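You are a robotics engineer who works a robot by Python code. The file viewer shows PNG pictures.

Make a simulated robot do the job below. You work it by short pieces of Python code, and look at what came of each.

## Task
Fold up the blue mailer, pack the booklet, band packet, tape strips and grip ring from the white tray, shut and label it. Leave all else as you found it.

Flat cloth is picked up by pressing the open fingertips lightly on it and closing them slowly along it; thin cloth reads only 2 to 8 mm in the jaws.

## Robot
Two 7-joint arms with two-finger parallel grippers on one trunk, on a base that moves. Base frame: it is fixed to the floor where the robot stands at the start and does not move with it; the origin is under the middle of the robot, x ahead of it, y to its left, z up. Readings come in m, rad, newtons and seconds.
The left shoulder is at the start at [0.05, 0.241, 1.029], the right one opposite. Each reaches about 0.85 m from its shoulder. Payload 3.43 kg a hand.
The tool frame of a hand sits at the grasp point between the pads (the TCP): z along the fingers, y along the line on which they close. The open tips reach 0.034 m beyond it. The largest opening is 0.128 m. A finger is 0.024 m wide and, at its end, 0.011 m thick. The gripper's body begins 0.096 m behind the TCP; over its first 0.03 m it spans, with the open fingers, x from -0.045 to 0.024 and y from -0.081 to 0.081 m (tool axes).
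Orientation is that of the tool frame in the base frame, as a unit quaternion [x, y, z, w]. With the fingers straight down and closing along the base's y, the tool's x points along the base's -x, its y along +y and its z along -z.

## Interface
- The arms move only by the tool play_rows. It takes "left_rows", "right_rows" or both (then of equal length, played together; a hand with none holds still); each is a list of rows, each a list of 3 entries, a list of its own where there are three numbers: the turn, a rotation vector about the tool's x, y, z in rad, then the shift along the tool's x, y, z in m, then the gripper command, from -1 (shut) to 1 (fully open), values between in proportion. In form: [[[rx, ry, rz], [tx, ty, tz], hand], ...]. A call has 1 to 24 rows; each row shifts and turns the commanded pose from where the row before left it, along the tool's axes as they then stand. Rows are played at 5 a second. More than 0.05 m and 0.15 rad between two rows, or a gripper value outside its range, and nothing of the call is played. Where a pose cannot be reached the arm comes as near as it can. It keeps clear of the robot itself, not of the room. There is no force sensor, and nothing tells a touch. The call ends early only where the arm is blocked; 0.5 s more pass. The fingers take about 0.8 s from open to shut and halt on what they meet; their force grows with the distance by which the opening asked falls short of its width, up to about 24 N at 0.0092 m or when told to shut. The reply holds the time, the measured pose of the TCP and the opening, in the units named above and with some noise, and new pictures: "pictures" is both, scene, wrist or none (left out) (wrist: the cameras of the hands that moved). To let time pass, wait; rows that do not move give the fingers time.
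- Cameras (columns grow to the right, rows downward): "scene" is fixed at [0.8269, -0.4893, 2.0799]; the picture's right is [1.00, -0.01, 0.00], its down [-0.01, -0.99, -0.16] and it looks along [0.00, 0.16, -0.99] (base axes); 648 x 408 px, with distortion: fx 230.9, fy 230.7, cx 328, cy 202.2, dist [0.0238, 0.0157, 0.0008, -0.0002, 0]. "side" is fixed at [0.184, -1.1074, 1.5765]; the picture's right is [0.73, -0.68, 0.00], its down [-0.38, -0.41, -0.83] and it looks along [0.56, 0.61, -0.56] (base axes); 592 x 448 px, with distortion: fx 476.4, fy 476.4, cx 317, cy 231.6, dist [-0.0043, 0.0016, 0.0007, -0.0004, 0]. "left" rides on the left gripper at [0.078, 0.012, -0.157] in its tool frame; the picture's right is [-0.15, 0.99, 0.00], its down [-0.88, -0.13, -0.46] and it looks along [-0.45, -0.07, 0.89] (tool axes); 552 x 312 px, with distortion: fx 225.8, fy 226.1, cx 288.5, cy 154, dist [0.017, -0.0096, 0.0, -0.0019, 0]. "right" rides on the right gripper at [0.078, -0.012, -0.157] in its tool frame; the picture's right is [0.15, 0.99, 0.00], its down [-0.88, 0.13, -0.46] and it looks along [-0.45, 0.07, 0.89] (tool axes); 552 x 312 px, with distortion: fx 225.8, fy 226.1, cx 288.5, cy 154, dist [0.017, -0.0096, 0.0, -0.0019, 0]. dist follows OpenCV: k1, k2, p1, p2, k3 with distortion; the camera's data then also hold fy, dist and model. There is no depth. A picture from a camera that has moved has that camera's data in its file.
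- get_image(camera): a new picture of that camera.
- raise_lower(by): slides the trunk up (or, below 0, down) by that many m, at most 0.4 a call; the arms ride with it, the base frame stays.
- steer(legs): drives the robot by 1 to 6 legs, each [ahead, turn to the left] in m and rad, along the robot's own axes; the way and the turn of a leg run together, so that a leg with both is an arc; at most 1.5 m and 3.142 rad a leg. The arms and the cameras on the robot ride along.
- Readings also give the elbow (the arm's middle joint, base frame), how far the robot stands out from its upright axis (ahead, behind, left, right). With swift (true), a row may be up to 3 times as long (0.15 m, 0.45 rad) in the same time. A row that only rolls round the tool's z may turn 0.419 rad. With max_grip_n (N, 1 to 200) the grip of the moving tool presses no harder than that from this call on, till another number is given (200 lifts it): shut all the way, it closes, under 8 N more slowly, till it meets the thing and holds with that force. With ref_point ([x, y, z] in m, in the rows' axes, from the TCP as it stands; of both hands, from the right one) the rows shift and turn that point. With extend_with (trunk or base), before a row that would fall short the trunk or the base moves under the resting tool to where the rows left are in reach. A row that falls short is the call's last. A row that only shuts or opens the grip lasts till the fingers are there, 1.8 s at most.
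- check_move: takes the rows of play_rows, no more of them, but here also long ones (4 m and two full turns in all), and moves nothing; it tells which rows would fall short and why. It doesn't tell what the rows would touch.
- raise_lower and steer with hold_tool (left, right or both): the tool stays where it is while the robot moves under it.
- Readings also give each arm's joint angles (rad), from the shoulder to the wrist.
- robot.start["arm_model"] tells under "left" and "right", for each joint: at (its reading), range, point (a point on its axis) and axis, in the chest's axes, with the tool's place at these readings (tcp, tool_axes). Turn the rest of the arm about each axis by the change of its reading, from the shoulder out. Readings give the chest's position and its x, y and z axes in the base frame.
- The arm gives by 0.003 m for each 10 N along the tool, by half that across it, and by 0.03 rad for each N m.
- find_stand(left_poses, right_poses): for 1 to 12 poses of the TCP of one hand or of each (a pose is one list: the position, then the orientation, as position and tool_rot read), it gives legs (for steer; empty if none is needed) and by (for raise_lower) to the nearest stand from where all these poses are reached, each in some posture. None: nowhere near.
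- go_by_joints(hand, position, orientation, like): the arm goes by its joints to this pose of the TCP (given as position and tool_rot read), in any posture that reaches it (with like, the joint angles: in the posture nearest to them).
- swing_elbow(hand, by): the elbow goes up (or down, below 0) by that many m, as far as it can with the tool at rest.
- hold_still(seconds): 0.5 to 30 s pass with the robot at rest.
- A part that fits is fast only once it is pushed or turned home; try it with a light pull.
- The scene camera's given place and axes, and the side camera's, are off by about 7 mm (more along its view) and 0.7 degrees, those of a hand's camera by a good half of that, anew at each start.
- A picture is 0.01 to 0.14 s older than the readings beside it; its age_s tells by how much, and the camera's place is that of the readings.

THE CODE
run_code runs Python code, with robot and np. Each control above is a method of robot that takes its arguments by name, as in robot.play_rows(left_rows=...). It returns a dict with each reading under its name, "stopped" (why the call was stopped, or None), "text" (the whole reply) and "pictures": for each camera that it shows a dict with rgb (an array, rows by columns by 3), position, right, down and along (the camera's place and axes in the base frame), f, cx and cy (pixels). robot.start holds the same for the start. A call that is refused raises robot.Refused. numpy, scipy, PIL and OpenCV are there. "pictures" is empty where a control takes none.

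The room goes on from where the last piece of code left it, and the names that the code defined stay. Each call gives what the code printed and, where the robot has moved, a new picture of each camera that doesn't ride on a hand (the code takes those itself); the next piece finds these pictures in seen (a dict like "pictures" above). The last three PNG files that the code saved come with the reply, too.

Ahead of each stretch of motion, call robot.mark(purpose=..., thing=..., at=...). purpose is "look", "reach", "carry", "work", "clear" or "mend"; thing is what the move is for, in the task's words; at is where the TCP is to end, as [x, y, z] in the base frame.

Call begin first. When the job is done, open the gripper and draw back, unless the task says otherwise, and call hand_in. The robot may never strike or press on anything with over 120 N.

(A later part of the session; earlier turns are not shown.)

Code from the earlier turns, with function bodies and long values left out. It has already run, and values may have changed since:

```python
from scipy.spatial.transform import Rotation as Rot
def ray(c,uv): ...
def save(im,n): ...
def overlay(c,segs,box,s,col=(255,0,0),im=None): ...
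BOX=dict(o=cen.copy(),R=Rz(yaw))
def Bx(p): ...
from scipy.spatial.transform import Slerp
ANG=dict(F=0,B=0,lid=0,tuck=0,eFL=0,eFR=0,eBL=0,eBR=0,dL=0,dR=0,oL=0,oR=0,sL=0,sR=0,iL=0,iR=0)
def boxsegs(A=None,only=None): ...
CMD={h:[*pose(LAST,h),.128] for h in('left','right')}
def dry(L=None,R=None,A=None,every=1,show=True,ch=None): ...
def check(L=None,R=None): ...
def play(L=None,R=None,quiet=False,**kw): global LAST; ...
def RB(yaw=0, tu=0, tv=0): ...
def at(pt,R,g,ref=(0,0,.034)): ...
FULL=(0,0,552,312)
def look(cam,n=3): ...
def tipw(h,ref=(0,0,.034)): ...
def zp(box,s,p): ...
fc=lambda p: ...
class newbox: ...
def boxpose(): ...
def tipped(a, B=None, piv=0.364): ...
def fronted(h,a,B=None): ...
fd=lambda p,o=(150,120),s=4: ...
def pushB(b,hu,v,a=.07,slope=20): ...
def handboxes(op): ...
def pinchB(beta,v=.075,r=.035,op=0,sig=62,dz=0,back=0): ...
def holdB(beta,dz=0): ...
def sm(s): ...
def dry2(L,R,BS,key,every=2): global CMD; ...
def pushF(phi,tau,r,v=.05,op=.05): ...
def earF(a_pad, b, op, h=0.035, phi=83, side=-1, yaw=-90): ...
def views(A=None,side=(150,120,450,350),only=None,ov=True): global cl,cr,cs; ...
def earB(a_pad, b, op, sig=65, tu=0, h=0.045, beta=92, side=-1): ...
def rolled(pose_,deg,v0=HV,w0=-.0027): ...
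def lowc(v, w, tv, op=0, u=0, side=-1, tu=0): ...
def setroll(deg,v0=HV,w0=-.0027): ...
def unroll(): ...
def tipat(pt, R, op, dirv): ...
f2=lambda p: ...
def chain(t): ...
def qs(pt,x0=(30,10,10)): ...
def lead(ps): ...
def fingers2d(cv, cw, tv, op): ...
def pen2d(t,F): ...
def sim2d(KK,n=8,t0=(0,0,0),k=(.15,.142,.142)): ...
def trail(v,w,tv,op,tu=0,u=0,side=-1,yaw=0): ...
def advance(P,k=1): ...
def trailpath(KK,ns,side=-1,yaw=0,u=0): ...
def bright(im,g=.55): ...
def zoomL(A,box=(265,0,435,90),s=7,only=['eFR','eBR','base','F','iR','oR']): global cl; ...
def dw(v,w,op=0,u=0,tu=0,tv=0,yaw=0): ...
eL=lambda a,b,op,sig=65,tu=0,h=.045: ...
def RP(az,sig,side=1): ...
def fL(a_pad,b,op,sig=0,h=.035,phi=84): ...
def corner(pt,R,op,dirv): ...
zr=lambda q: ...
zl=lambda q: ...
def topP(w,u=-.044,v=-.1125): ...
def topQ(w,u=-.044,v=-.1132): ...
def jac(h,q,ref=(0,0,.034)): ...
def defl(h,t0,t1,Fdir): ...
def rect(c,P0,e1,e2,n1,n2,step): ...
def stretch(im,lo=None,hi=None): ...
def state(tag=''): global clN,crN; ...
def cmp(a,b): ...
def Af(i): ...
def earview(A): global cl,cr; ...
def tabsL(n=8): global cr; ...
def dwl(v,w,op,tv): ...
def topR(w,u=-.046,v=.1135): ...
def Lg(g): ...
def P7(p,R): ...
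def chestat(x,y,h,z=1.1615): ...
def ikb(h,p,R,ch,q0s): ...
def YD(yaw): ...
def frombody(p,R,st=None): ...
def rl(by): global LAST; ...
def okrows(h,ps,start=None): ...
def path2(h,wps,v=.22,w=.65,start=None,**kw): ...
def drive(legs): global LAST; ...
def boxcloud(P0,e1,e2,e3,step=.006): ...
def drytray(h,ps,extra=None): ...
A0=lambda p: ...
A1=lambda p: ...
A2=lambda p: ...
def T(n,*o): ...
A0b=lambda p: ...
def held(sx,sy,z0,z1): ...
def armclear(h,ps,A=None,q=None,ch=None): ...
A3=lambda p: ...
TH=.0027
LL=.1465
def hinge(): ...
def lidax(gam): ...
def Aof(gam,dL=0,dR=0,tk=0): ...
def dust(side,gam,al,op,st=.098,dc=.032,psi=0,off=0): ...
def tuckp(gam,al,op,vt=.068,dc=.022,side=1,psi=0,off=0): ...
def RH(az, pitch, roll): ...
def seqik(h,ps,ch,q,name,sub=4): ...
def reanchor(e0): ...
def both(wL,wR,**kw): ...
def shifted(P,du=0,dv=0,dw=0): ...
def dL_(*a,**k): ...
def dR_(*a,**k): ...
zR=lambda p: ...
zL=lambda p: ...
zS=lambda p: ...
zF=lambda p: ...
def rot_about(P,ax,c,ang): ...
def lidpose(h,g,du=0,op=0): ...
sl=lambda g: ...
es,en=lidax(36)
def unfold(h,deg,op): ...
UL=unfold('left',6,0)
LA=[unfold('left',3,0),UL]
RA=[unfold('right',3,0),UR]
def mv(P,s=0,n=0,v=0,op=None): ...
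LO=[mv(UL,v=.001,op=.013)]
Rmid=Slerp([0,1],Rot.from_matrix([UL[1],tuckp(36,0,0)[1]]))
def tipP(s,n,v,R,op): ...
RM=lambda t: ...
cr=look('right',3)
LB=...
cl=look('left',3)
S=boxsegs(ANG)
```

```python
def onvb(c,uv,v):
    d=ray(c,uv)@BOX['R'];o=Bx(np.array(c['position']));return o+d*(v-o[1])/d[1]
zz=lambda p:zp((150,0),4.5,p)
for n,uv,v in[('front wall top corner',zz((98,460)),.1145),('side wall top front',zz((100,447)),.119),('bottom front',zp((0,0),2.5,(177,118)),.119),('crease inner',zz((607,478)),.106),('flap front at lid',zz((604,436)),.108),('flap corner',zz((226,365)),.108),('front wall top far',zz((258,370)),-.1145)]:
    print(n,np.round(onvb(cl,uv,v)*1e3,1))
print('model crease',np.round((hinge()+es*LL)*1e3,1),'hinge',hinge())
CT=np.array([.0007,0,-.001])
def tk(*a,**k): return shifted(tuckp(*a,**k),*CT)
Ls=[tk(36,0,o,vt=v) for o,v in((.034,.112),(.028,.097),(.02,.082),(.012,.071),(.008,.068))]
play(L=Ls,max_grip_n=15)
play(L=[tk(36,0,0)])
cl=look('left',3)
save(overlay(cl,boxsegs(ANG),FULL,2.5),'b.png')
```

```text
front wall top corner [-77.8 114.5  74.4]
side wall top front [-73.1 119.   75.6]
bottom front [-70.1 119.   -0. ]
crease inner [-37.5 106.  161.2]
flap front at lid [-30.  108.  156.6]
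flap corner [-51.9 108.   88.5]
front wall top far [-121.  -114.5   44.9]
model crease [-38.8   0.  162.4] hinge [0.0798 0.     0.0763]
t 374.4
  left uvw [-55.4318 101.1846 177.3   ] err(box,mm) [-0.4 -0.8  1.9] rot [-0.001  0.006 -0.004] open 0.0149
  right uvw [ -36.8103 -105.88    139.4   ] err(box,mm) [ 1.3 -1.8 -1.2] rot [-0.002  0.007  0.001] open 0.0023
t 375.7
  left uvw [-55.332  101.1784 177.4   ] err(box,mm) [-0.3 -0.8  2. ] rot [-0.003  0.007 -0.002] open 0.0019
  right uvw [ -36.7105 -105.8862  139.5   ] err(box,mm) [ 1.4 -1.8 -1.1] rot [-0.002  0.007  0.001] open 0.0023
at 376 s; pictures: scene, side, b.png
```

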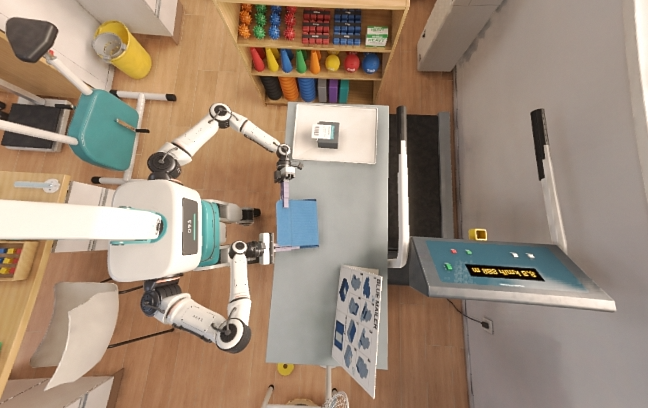

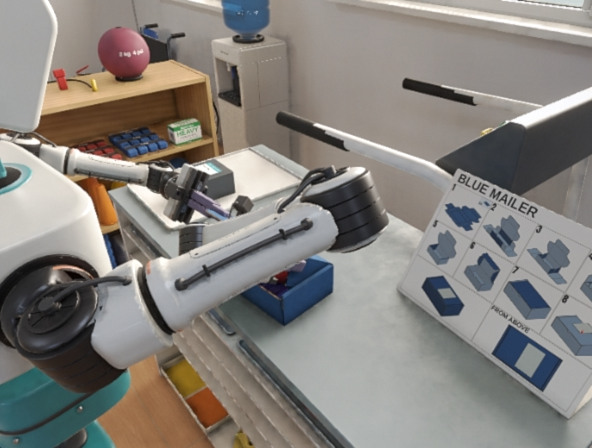

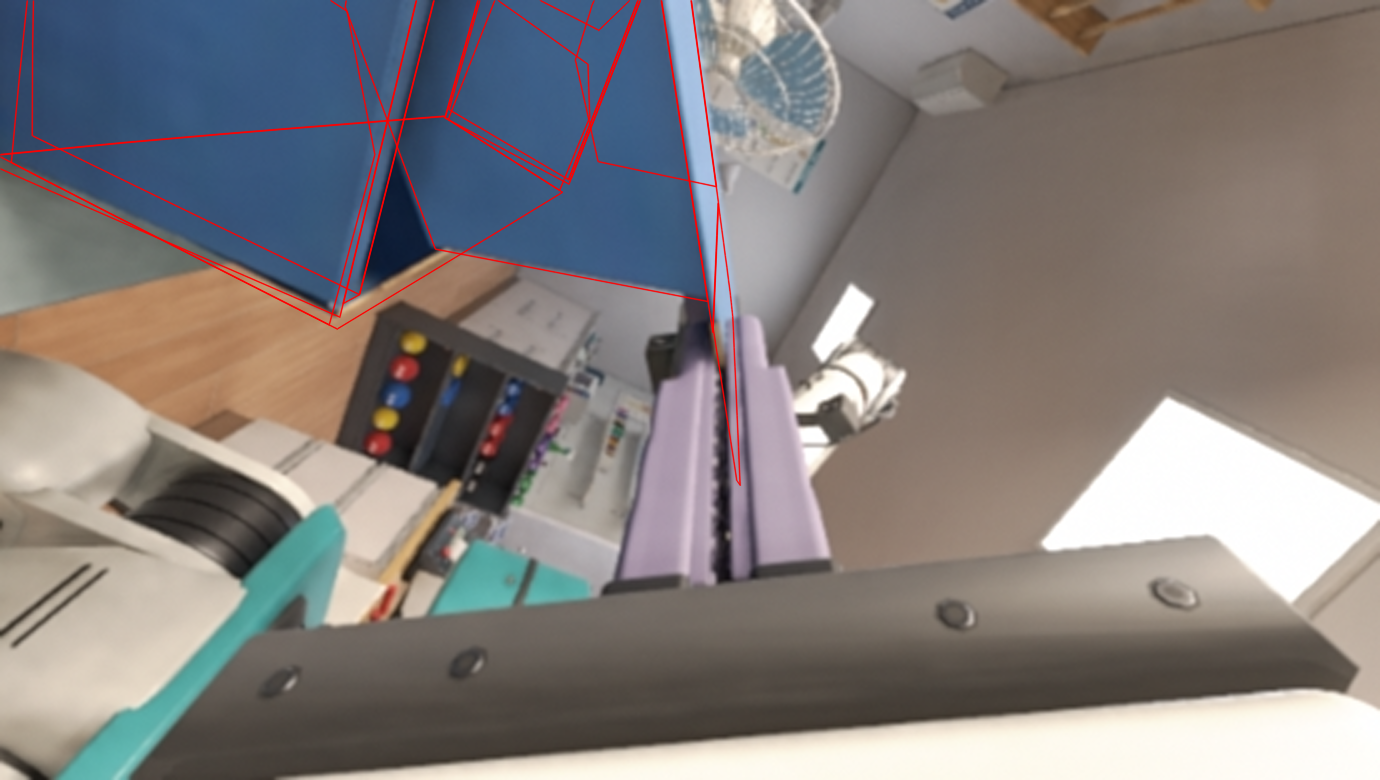

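```python
UR=list(CMD['right'])
RPR=RB(180,12)
Rm2=Slerp([0,1],Rot.from_matrix([UR[1],RPR]));RM2=lambda t:Rm2(t).as_matrix()
def overlid(gam,h,s=.118,v=-.015,R=None,op=0):
    e1,e2=lidax(gam);return at(hinge()+e1*s-e2*(TH+h)+[0,v,0],RPR if R is None else R,op)
RO=[mv(UR,v=-.001,op=.013)]
RW=[mv(UR,s=s,n=n,v=-.002,op=.013) for s,n in((.01,.002),(.024,.007),(.036,.011),(.043,.013))]
RBp=path2('right',[tipP(.141,.028,-.142,RM2(.05),.012),tipP(.13,.0,-.155,RM2(.4),.006),tipP(.122,-.034,-.11,RM2(.75),0),overlid(36,.024)],v=.11,start=RW[-1],ref=(0,0,.034))
print(len(RBp));dry(R=RO+RW+RBp,A=Aof(36,90,90));print(check(R=RO+RW+RBp))
als=list(np.linspace(0,102,16)[1:]);gms=[36]*15+[34,31,28,25,22,20,18];als+=[102]*7
Lf=[tk(g_,a,0) for g_,a in zip(gms,als)]
dry(L=Lf,R=[overlid(g_,.024) for g_ in gms],A=lambda i:Aof(gms[i],90,90,als[i]),every=3);print(check(L=Lf))
```

```text
13
 0 | r ik 0/0.00 mg0.20(j4) z113 card256 lid:5 tuck:5 dR:5 | hh 109
 1 | r ik 0/0.00 mg0.17(j4) z117 card265 dR:6 lid:7 tuck:7 | hh 114
 2 | r ik 0/0.00 mg0.12(j4) z122 card279 dR:6 lid:12 tuck:12 | hh 122
 3 | r ik 0/0.00 mg0.08(j4) z125 card290 dR:7 lid:16 tuck:16 | hh 130
 4 | r ik 0/0.00 mg0.06(j4) z128 card297 dR:12 lid:18 tuck:18 | hh 135
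 5 | r ik 0/0.00 mg0.03(j4) z128 card291 dR:11 tuck:17 lid:18 | hh 149
 6 | r ik 0/0.00 mg0.01(j4) z129 card287 dR:19 | hh 160
 7 | r ik 0/0.00 mg0.04(j4) z132 card281  | hh 164
 8 | r ik 0/0.00 mg0.13(j4) z141 card272  | hh 166
 9 | r ik 0/0.00 mg0.25(j4) z151 card266  | hh 166
10 | r ik 0/0.00 mg0.39(j4) z162 card264  | hh 157
11 | r ik 0/0.00 mg0.54(j4) z171 card266  | hh 146
12 | r ik 0/0.00 mg0.58(j6) z174 card272  | hh 135
13 | r ik 0/0.00 mg0.58(j6) z174 card278  | hh 125
14 | r ik 0/0.00 mg0.58(j6) z173 card286  | hh 116
15 | r ik 0/0.00 mg0.57(j6) z172 card295  | hh 108
16 | r ik 0/0.00 mg0.57(j6) z170 card304  | hh 92
17 | r ik 0/0.00 mg0.57(j6) z167 card314 lid:18 | hh 76
every row is in reach
 0 | l ik 0/0.00 mg0.98(j6) z97 card104 tuck:-1 lid:9 dL:18 | r ik 0/0.00 mg0.60(j6) z167 card314 lid:18 | hh 76
 3 | l ik 0/0.00 mg0.97(j6) z89 card106 tuck:-0 lid:9 dL:16 | r ik 0/0.00 mg0.58(j6) z167 card314 lid:18 | hh 79
 6 | l ik 0/0.00 mg0.95(j6) z80 card104 tuck:-0 lid:10 dL:12 | r ik 0/0.00 mg0.57(j6) z167 card314 lid:18 | hh 81
 9 | l ik 0/0.00 mg0.93(j6) z75 card85 tuck:-0 dL:7 lid:10 | r ik 0/0.00 mg0.57(j6) z167 card314 lid:18 | hh 80
12 | l ik 0/0.00 mg0.90(j6) z80 card74 tuck:-0 dL:2 lid:10 | r ik 0/0.00 mg0.57(j6) z167 card314 lid:18 | hh 79
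15 | l ik 0/0.00 mg0.88(j6) z88 card71 tuck:-0 dL:-0 lid:8 | r ik 0/0.00 mg0.57(j6) z164 card315 lid:18 | hh 78
18 | l ik 0/0.00 mg0.86(j6) z68 card53 tuck:-0 dL:0 lid:9 | r ik 0/0.00 mg0.59(j6) z150 card317 lid:19 | hh 78
21 | l ik 0/0.00 mg0.83(j6) z53 card40 tuck:-1 dL:0 oL:8 | r ik 0/0.00 mg0.60(j6) z138 card317  | hh 78
every row is in reach
at 376 s; pictures: scene, side
```

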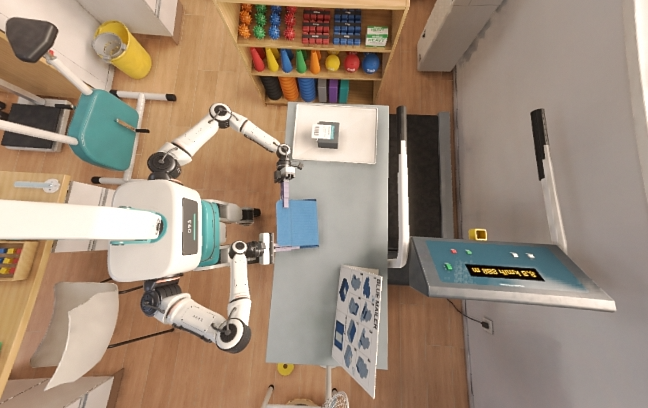

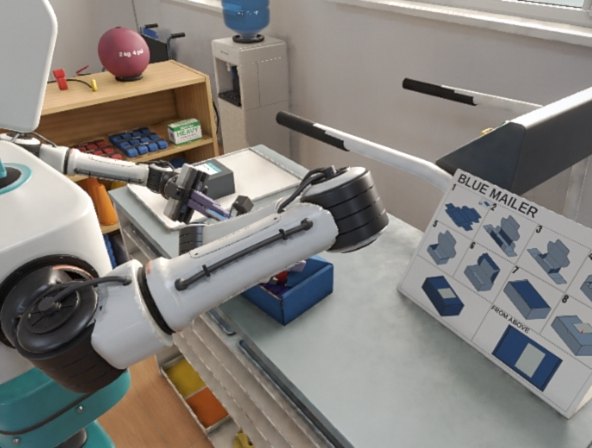

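```python
robot.mark(purpose='clear',thing='right dust flap',at=list(map(float,RW[-1][0])))
play(R=RO,quiet=True)
RW[-1]=mv(UR,s=.041,n=.013,v=-.002,op=.013)
play(R=RW,quiet=True)
RBp=path2('right',[tipP(.138,.028,-.14,RM2(.07),.012),tipP(.128,.0,-.155,RM2(.4),.006),tipP(.122,-.036,-.11,RM2(.75),0),overlid(36,.026)],v=.11,ref=(0,0,.034))
robot.mark(purpose='reach',thing='lid of the blue mailer',at=list(map(float,RBp[-1][0])))
play(R=RBp)
cl=look('left',3);cr=look('right',3);cs=look('side',3)
S=boxsegs(ANG)
save(np.vstack([overlay(cr,S,FULL,2),overlay(cl,S,FULL,2)]),'b.png')
save(bright(overlay(cs,S,(185,170,365,345),6),.7),'a.png')
```

```text
t 380.9
  left uvw [-55.438  101.0848 177.6   ] err(box,mm) [-0.4 -0.9  2.2] rot [-0.003  0.007 -0.002] open 0.0019
  right uvw [ -6.5263 -14.0901 200.7   ] err(box,mm) [-0.6  0.9 -1.4] rot [-0.003 -0.001  0.008] open 0.0
at 381 s; pictures: scene, side, b.png, a.png
```

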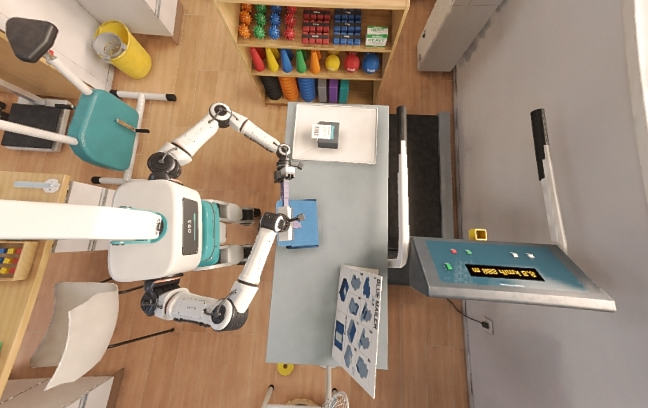

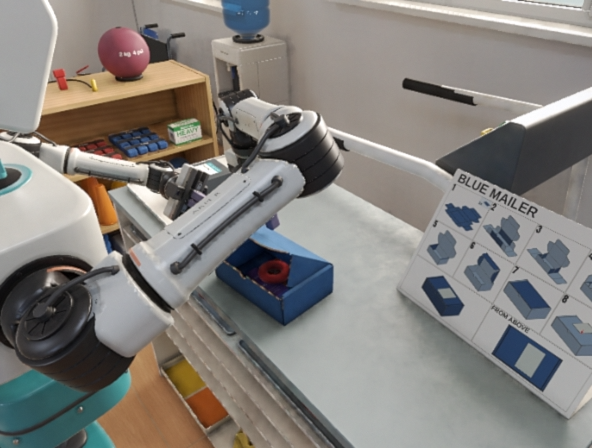

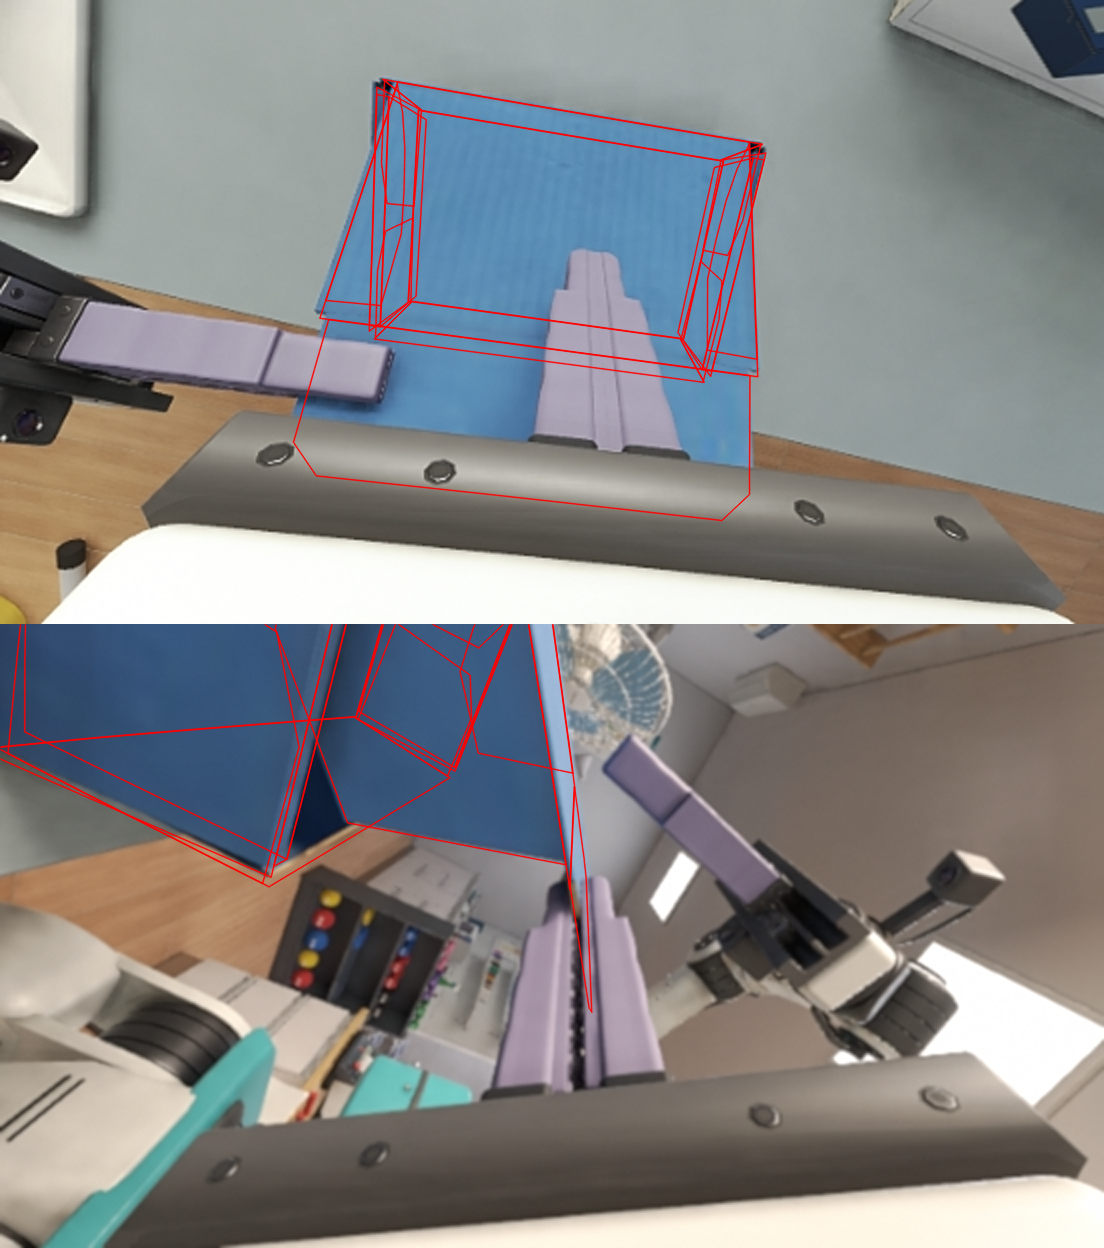

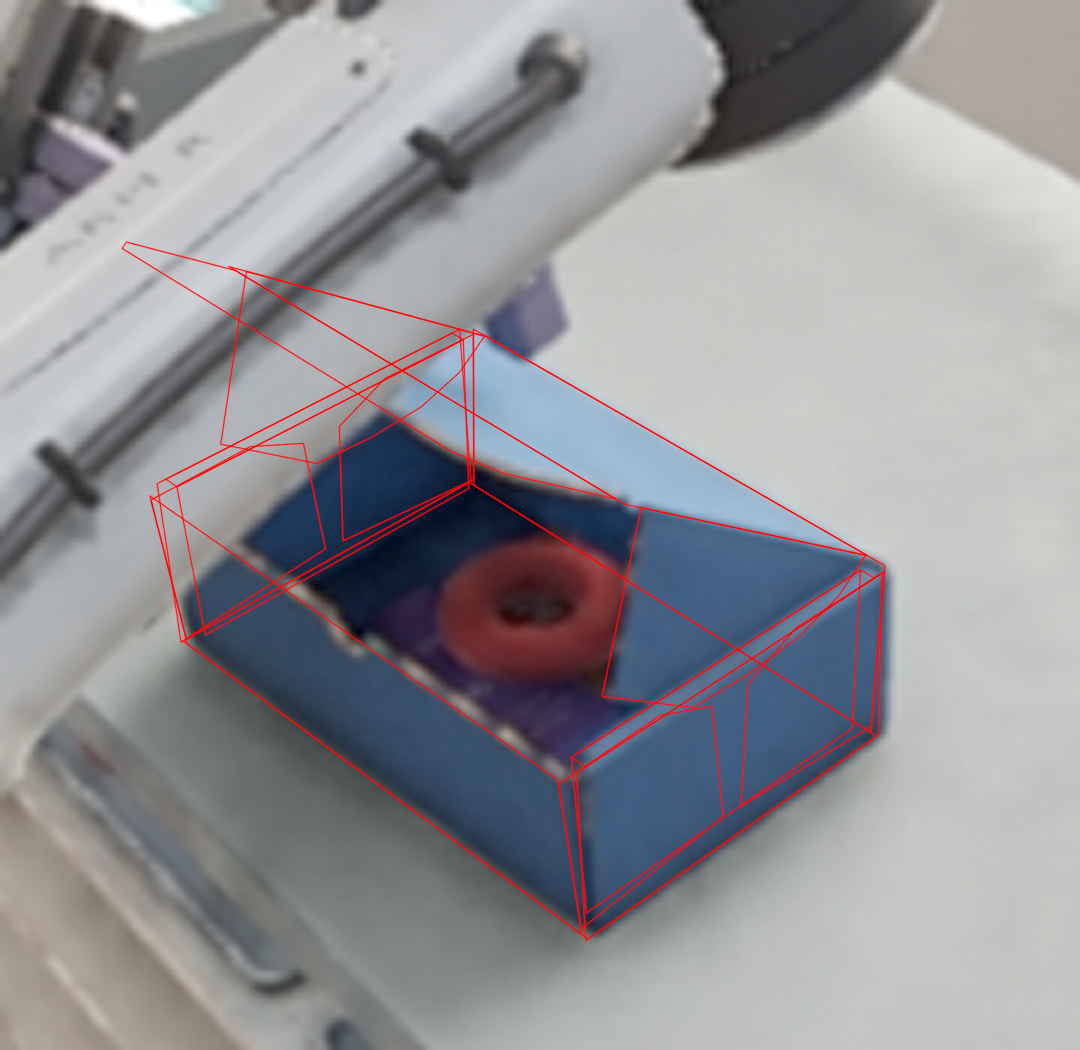

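```python
als=[3,9]+list(np.linspace(16,97,13))+[102];gms=list(np.interp(als,[0,60,102],[36,36,32]))
Lf=[tk(g_,a,0) for g_,a in zip(gms,als)]
robot.mark(purpose='work',thing='tuck flap of the blue mailer (fold it and lead it in behind the front wall)',at=list(map(float,tk(19,100,0)[0])))
play(L=Lf)
ANG.update(Aof(32,90,90,102))
cl=look('left',3);cr=look('right',3);cs=look('side',3)
S=boxsegs(ANG)
save(np.vstack([overlay(cr,S,FULL,2),overlay(cl,S,FULL,2)]),'b.png')
save(bright(overlay(cs,S,(185,170,365,345),6),.7),'a.png')
save(overlay(cl,[],(130,50,430,250),4.5),'c.png')
```

```text
t 384.4
  left uvw [-54.4337 101.1222 132.5   ] err(box,mm) [-1.9 -0.9 -0.2] rot [-0.     0.011 -0.004] open 0.002
  right uvw [ -6.3329 -14.2024 201.2   ] err(box,mm) [-0.4  0.8 -0.9] rot [-0.003 -0.003  0.008] open 0.0
at 384 s; pictures: scene, side, b.png, a.png, c.png
```

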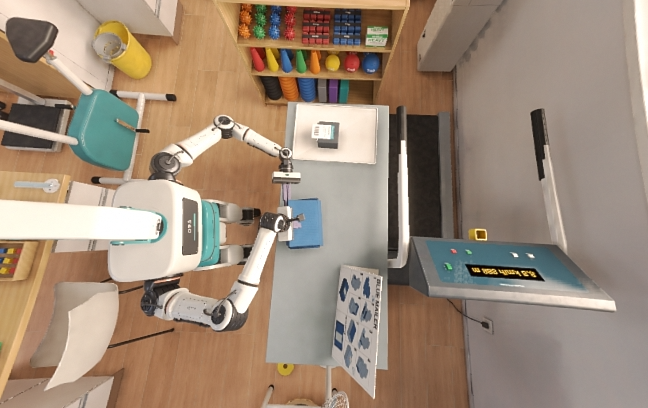

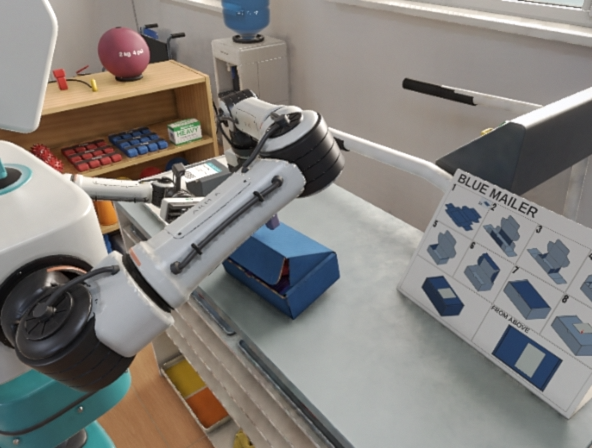

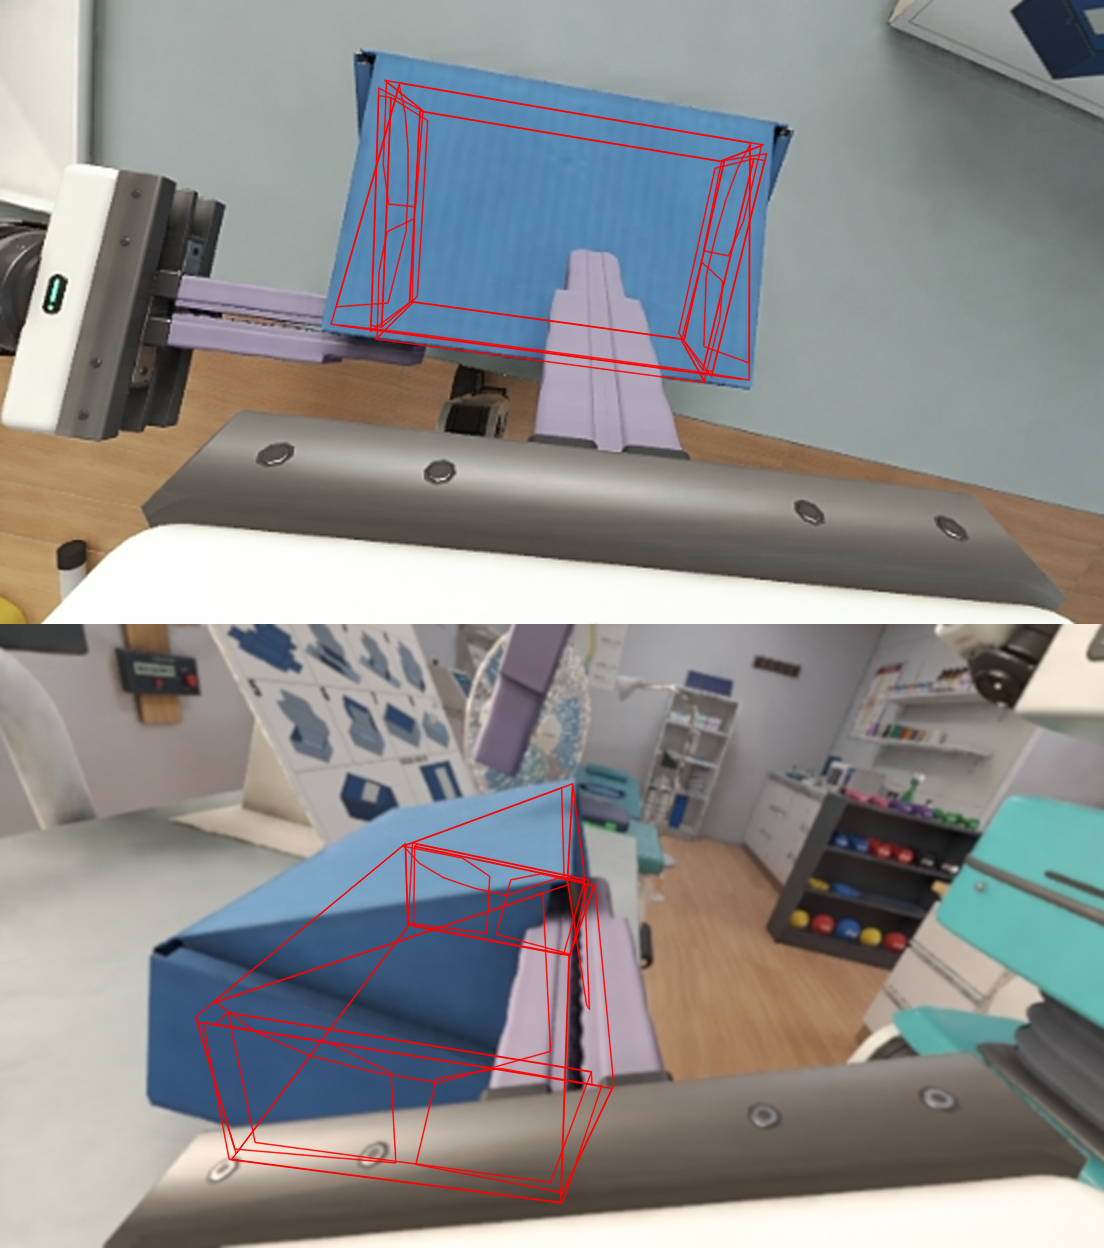

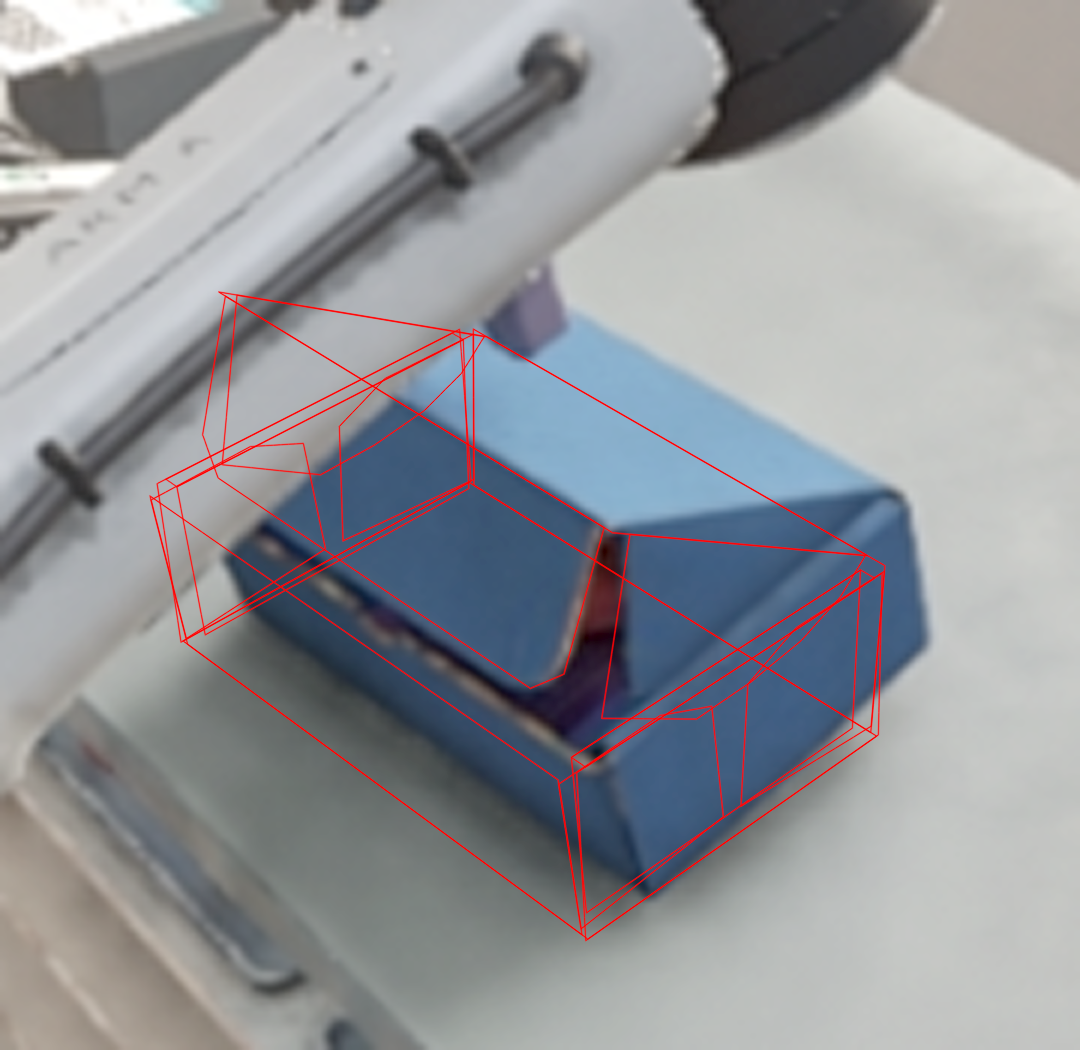

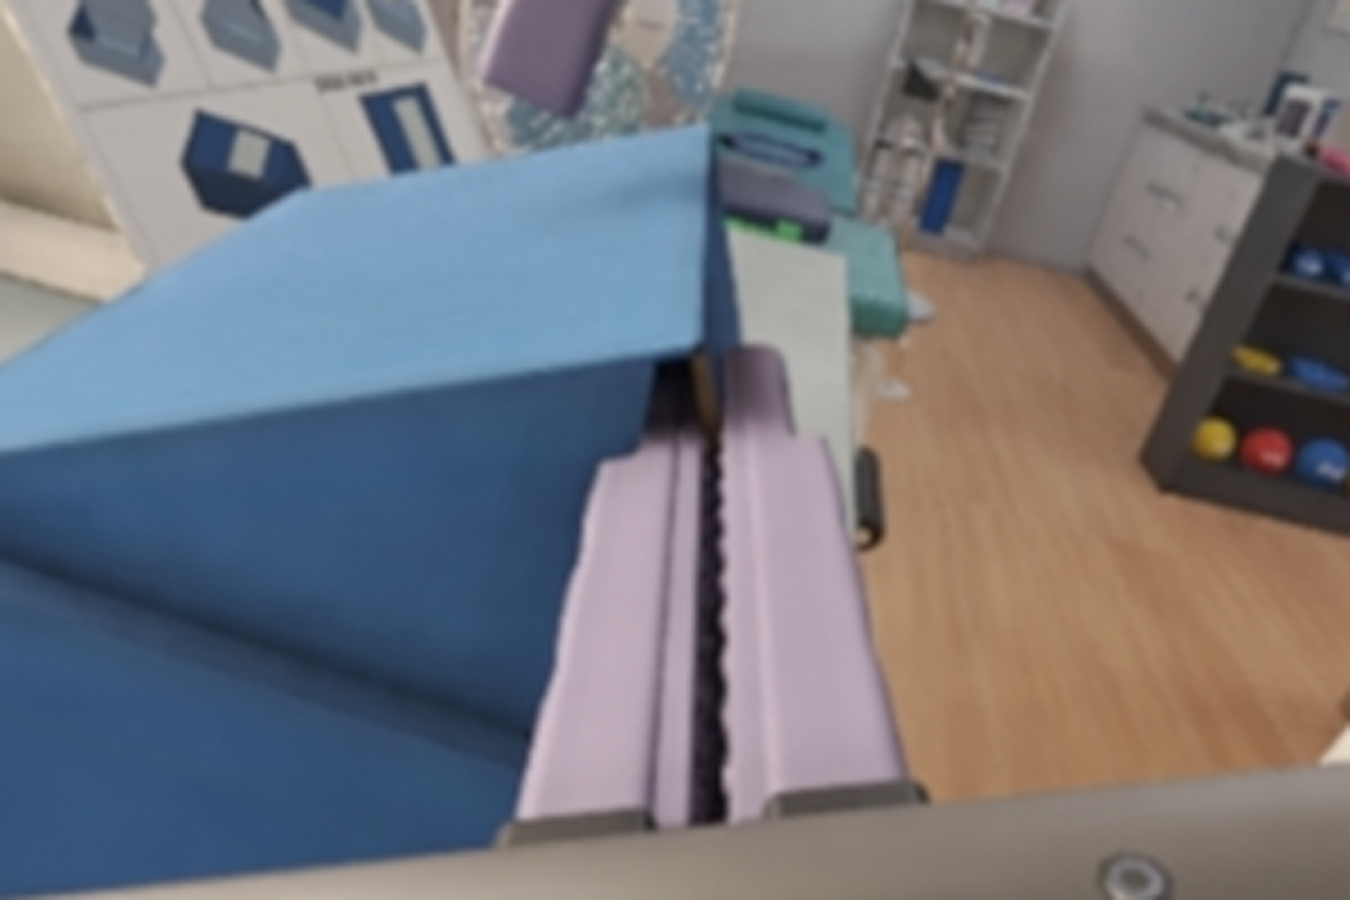

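```python
REFP=(-.012,0,.034)
def onlid(gam,h,s=.06,v=.0,R=None):
    e1,e2=lidax(gam);return at(hinge()+e1*s-e2*TH+[0,v,h],RPR if R is None else R,0,REFP)
print(tipw('right',REFP),np.round(Bx(onlid(32,0)[0]+RPR@np.array(REFP))*1e3,1))
Rp=path2('right',[onlid(32,.04),onlid(32,.024)],v=.07)
Rp+=[onlid(32,h) for h in(.018,.013,.008,.004,.001,0)]
dry(R=Rp,A=Aof(32,90,90,102),every=2)
robot.mark(purpose='work',thing='lid of the blue mailer (hold the box down)',at=list(map(float,Rp[-1][0])))
play(R=Rp)
cl=look('left',3);cr=look('right',3);cs=look('side',3)
S=boxsegs(ANG)
save(np.vstack([overlay(cr,S,FULL,2),overlay(cl,S,FULL,2)]),'b.png')
save(bright(overlay(cs,S,(185,170,365,345),6),.7),'a.png')
```

```text
[-10.8964 -14.3602 165.4348] [ 30.3   0.  110.4]
 0 | r ik 0/0.00 mg0.61(j2) z168 card309  | hh 83
 2 | r ik 0/0.00 mg0.56(j2) z161 card298  | hh 89
 4 | r ik 0/0.00 mg0.55(j2) z147 card291  | hh 89
 6 | r ik 0/0.00 mg0.55(j2) z131 card284 lid:18 | hh 85
 8 | r ik 0/0.00 mg0.55(j2) z121 card281 lid:10 | hh 82
10 | r ik 0/0.00 mg0.55(j2) z114 card278 lid:4 | hh 80
11 | r ik 0/0.00 mg0.55(j2) z113 card277 lid:3 | hh 80
t 387.4
  left uvw [-54.047  100.8977 133.3   ] err(box,mm) [-1.5 -1.1  0.6] rot [ 0.004  0.019 -0.   ] open 0.0046
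  right uvw [ 36.0967  -0.6223 148.4   ] err(box,mm) [ 1.1 -0.6  2.3] rot [ 0.004 -0.001 -0.002] open 0.0
at 387 s; pictures: scene, side, b.png, a.png
```

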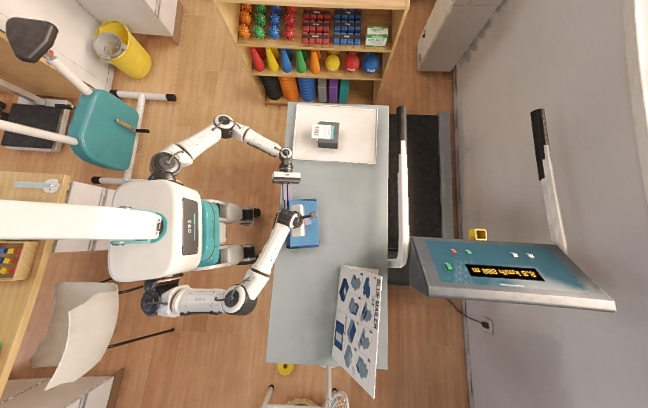

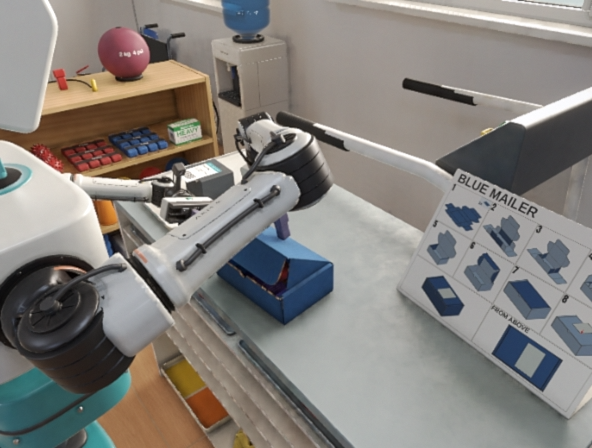

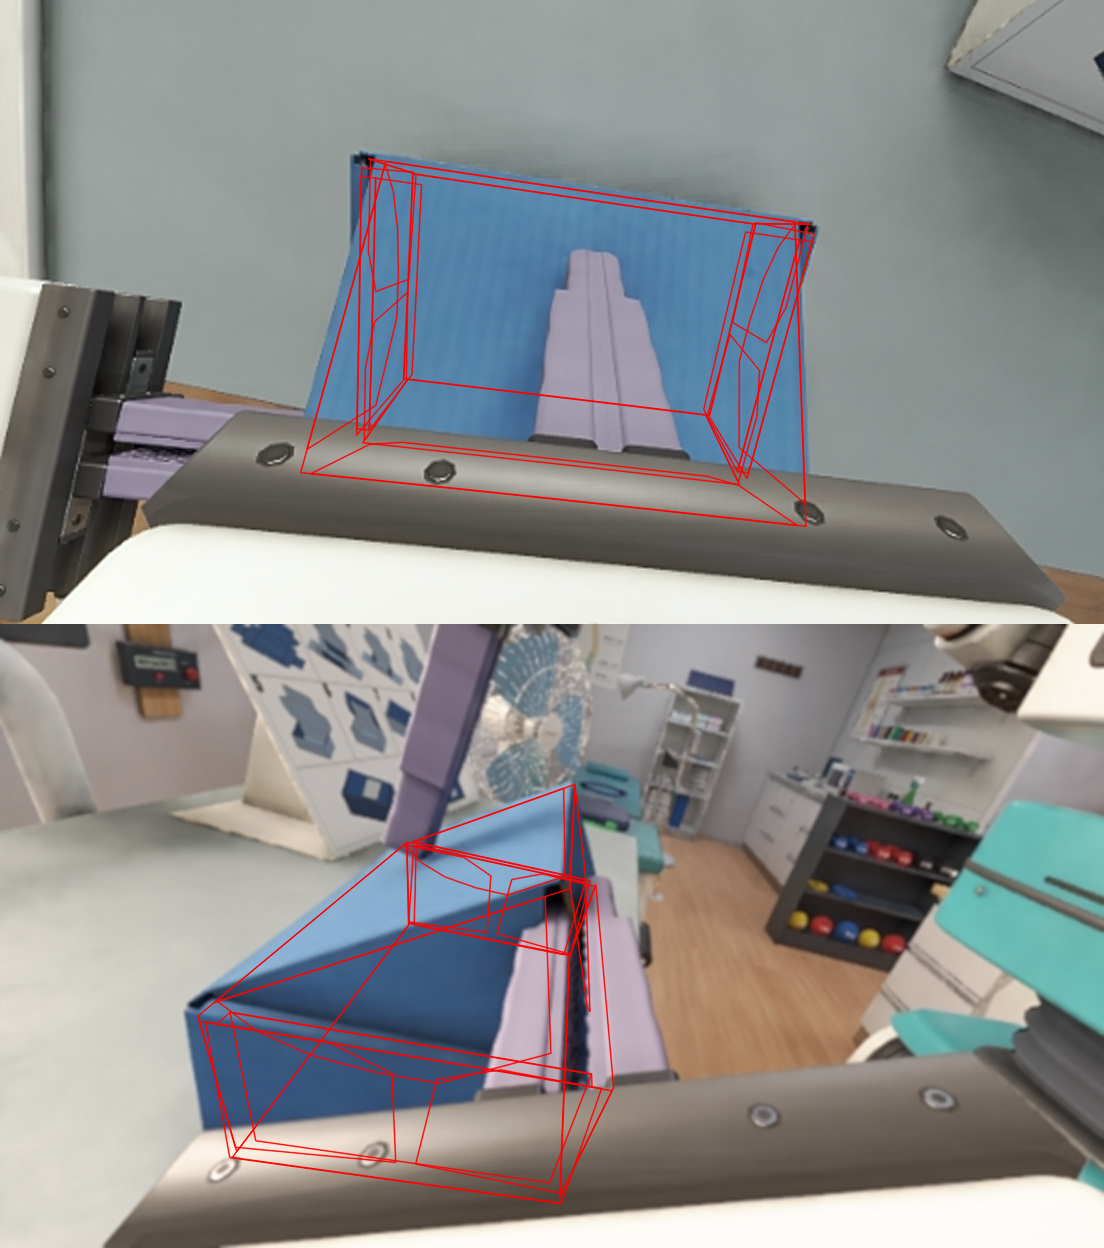

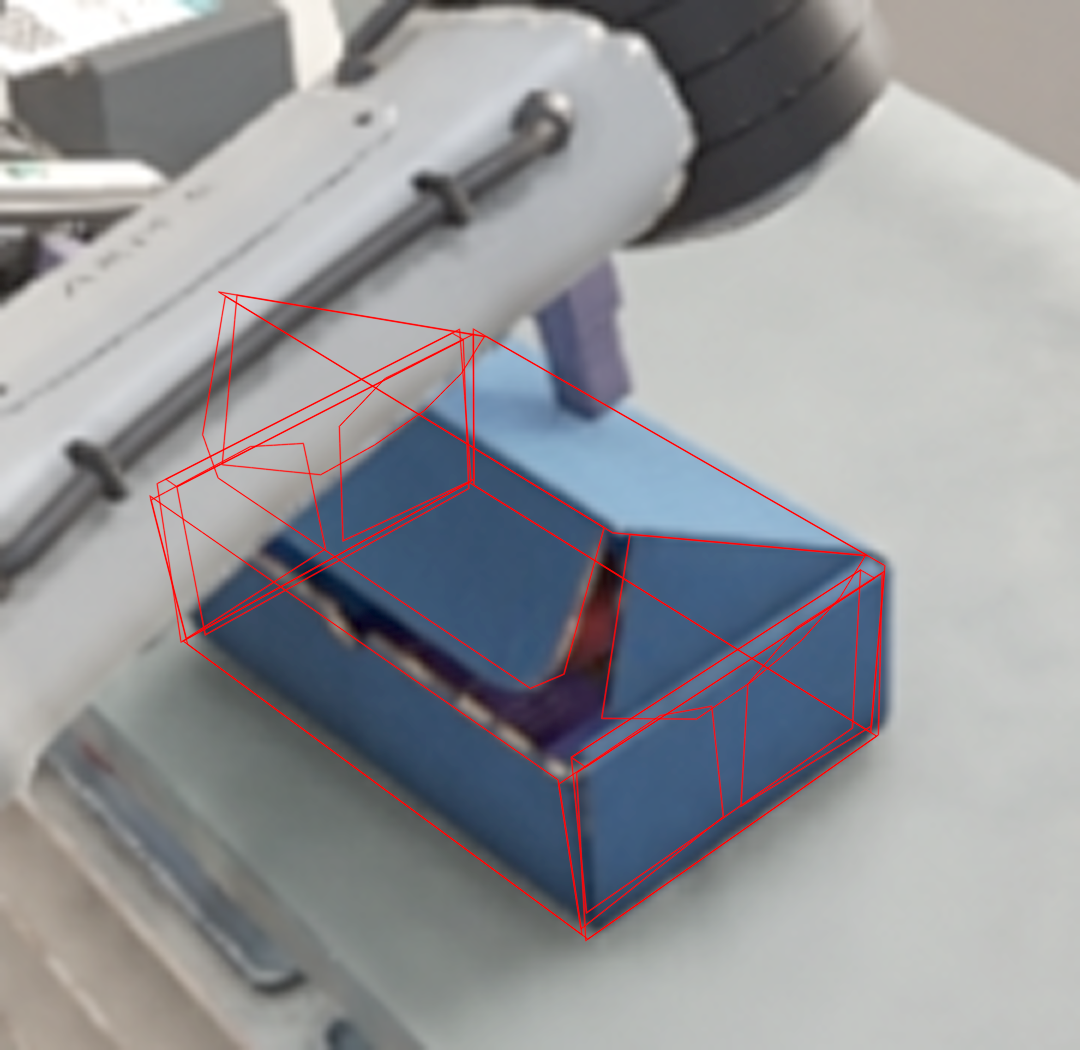

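```python
play(L=[tk(32,102,0)]*4,R=[onlid(32,h) for h in(-.001,-.002,-.002,-.002)],max_grip_n=200)
cl=look('left',3);cr=look('right',3);cs=look('side',8)
S=boxsegs(ANG)
save(bright(overlay(cs,S,(250,235,345,335),10),.6),'a.png')
save(bright(overlay(cs,[],(250,235,345,335),10),.6),'b.png')
save(overlay(cl,S,(80,50,380,280),4.5),'c.png')
```

```text
t 389.1
  left uvw [-54.6396  99.4318 133.6   ] err(box,mm) [-2.1 -2.6  0.9] rot [ 0.004  0.021 -0.002] open 0.0042
  right uvw [ 36.6705  -1.0589 146.8   ] err(box,mm) [ 1.7 -1.1  2.7] rot [ 0.004 -0.001 -0.002] open 0.0
at 389 s; pictures: scene, side, a.png, b.png, c.png
```

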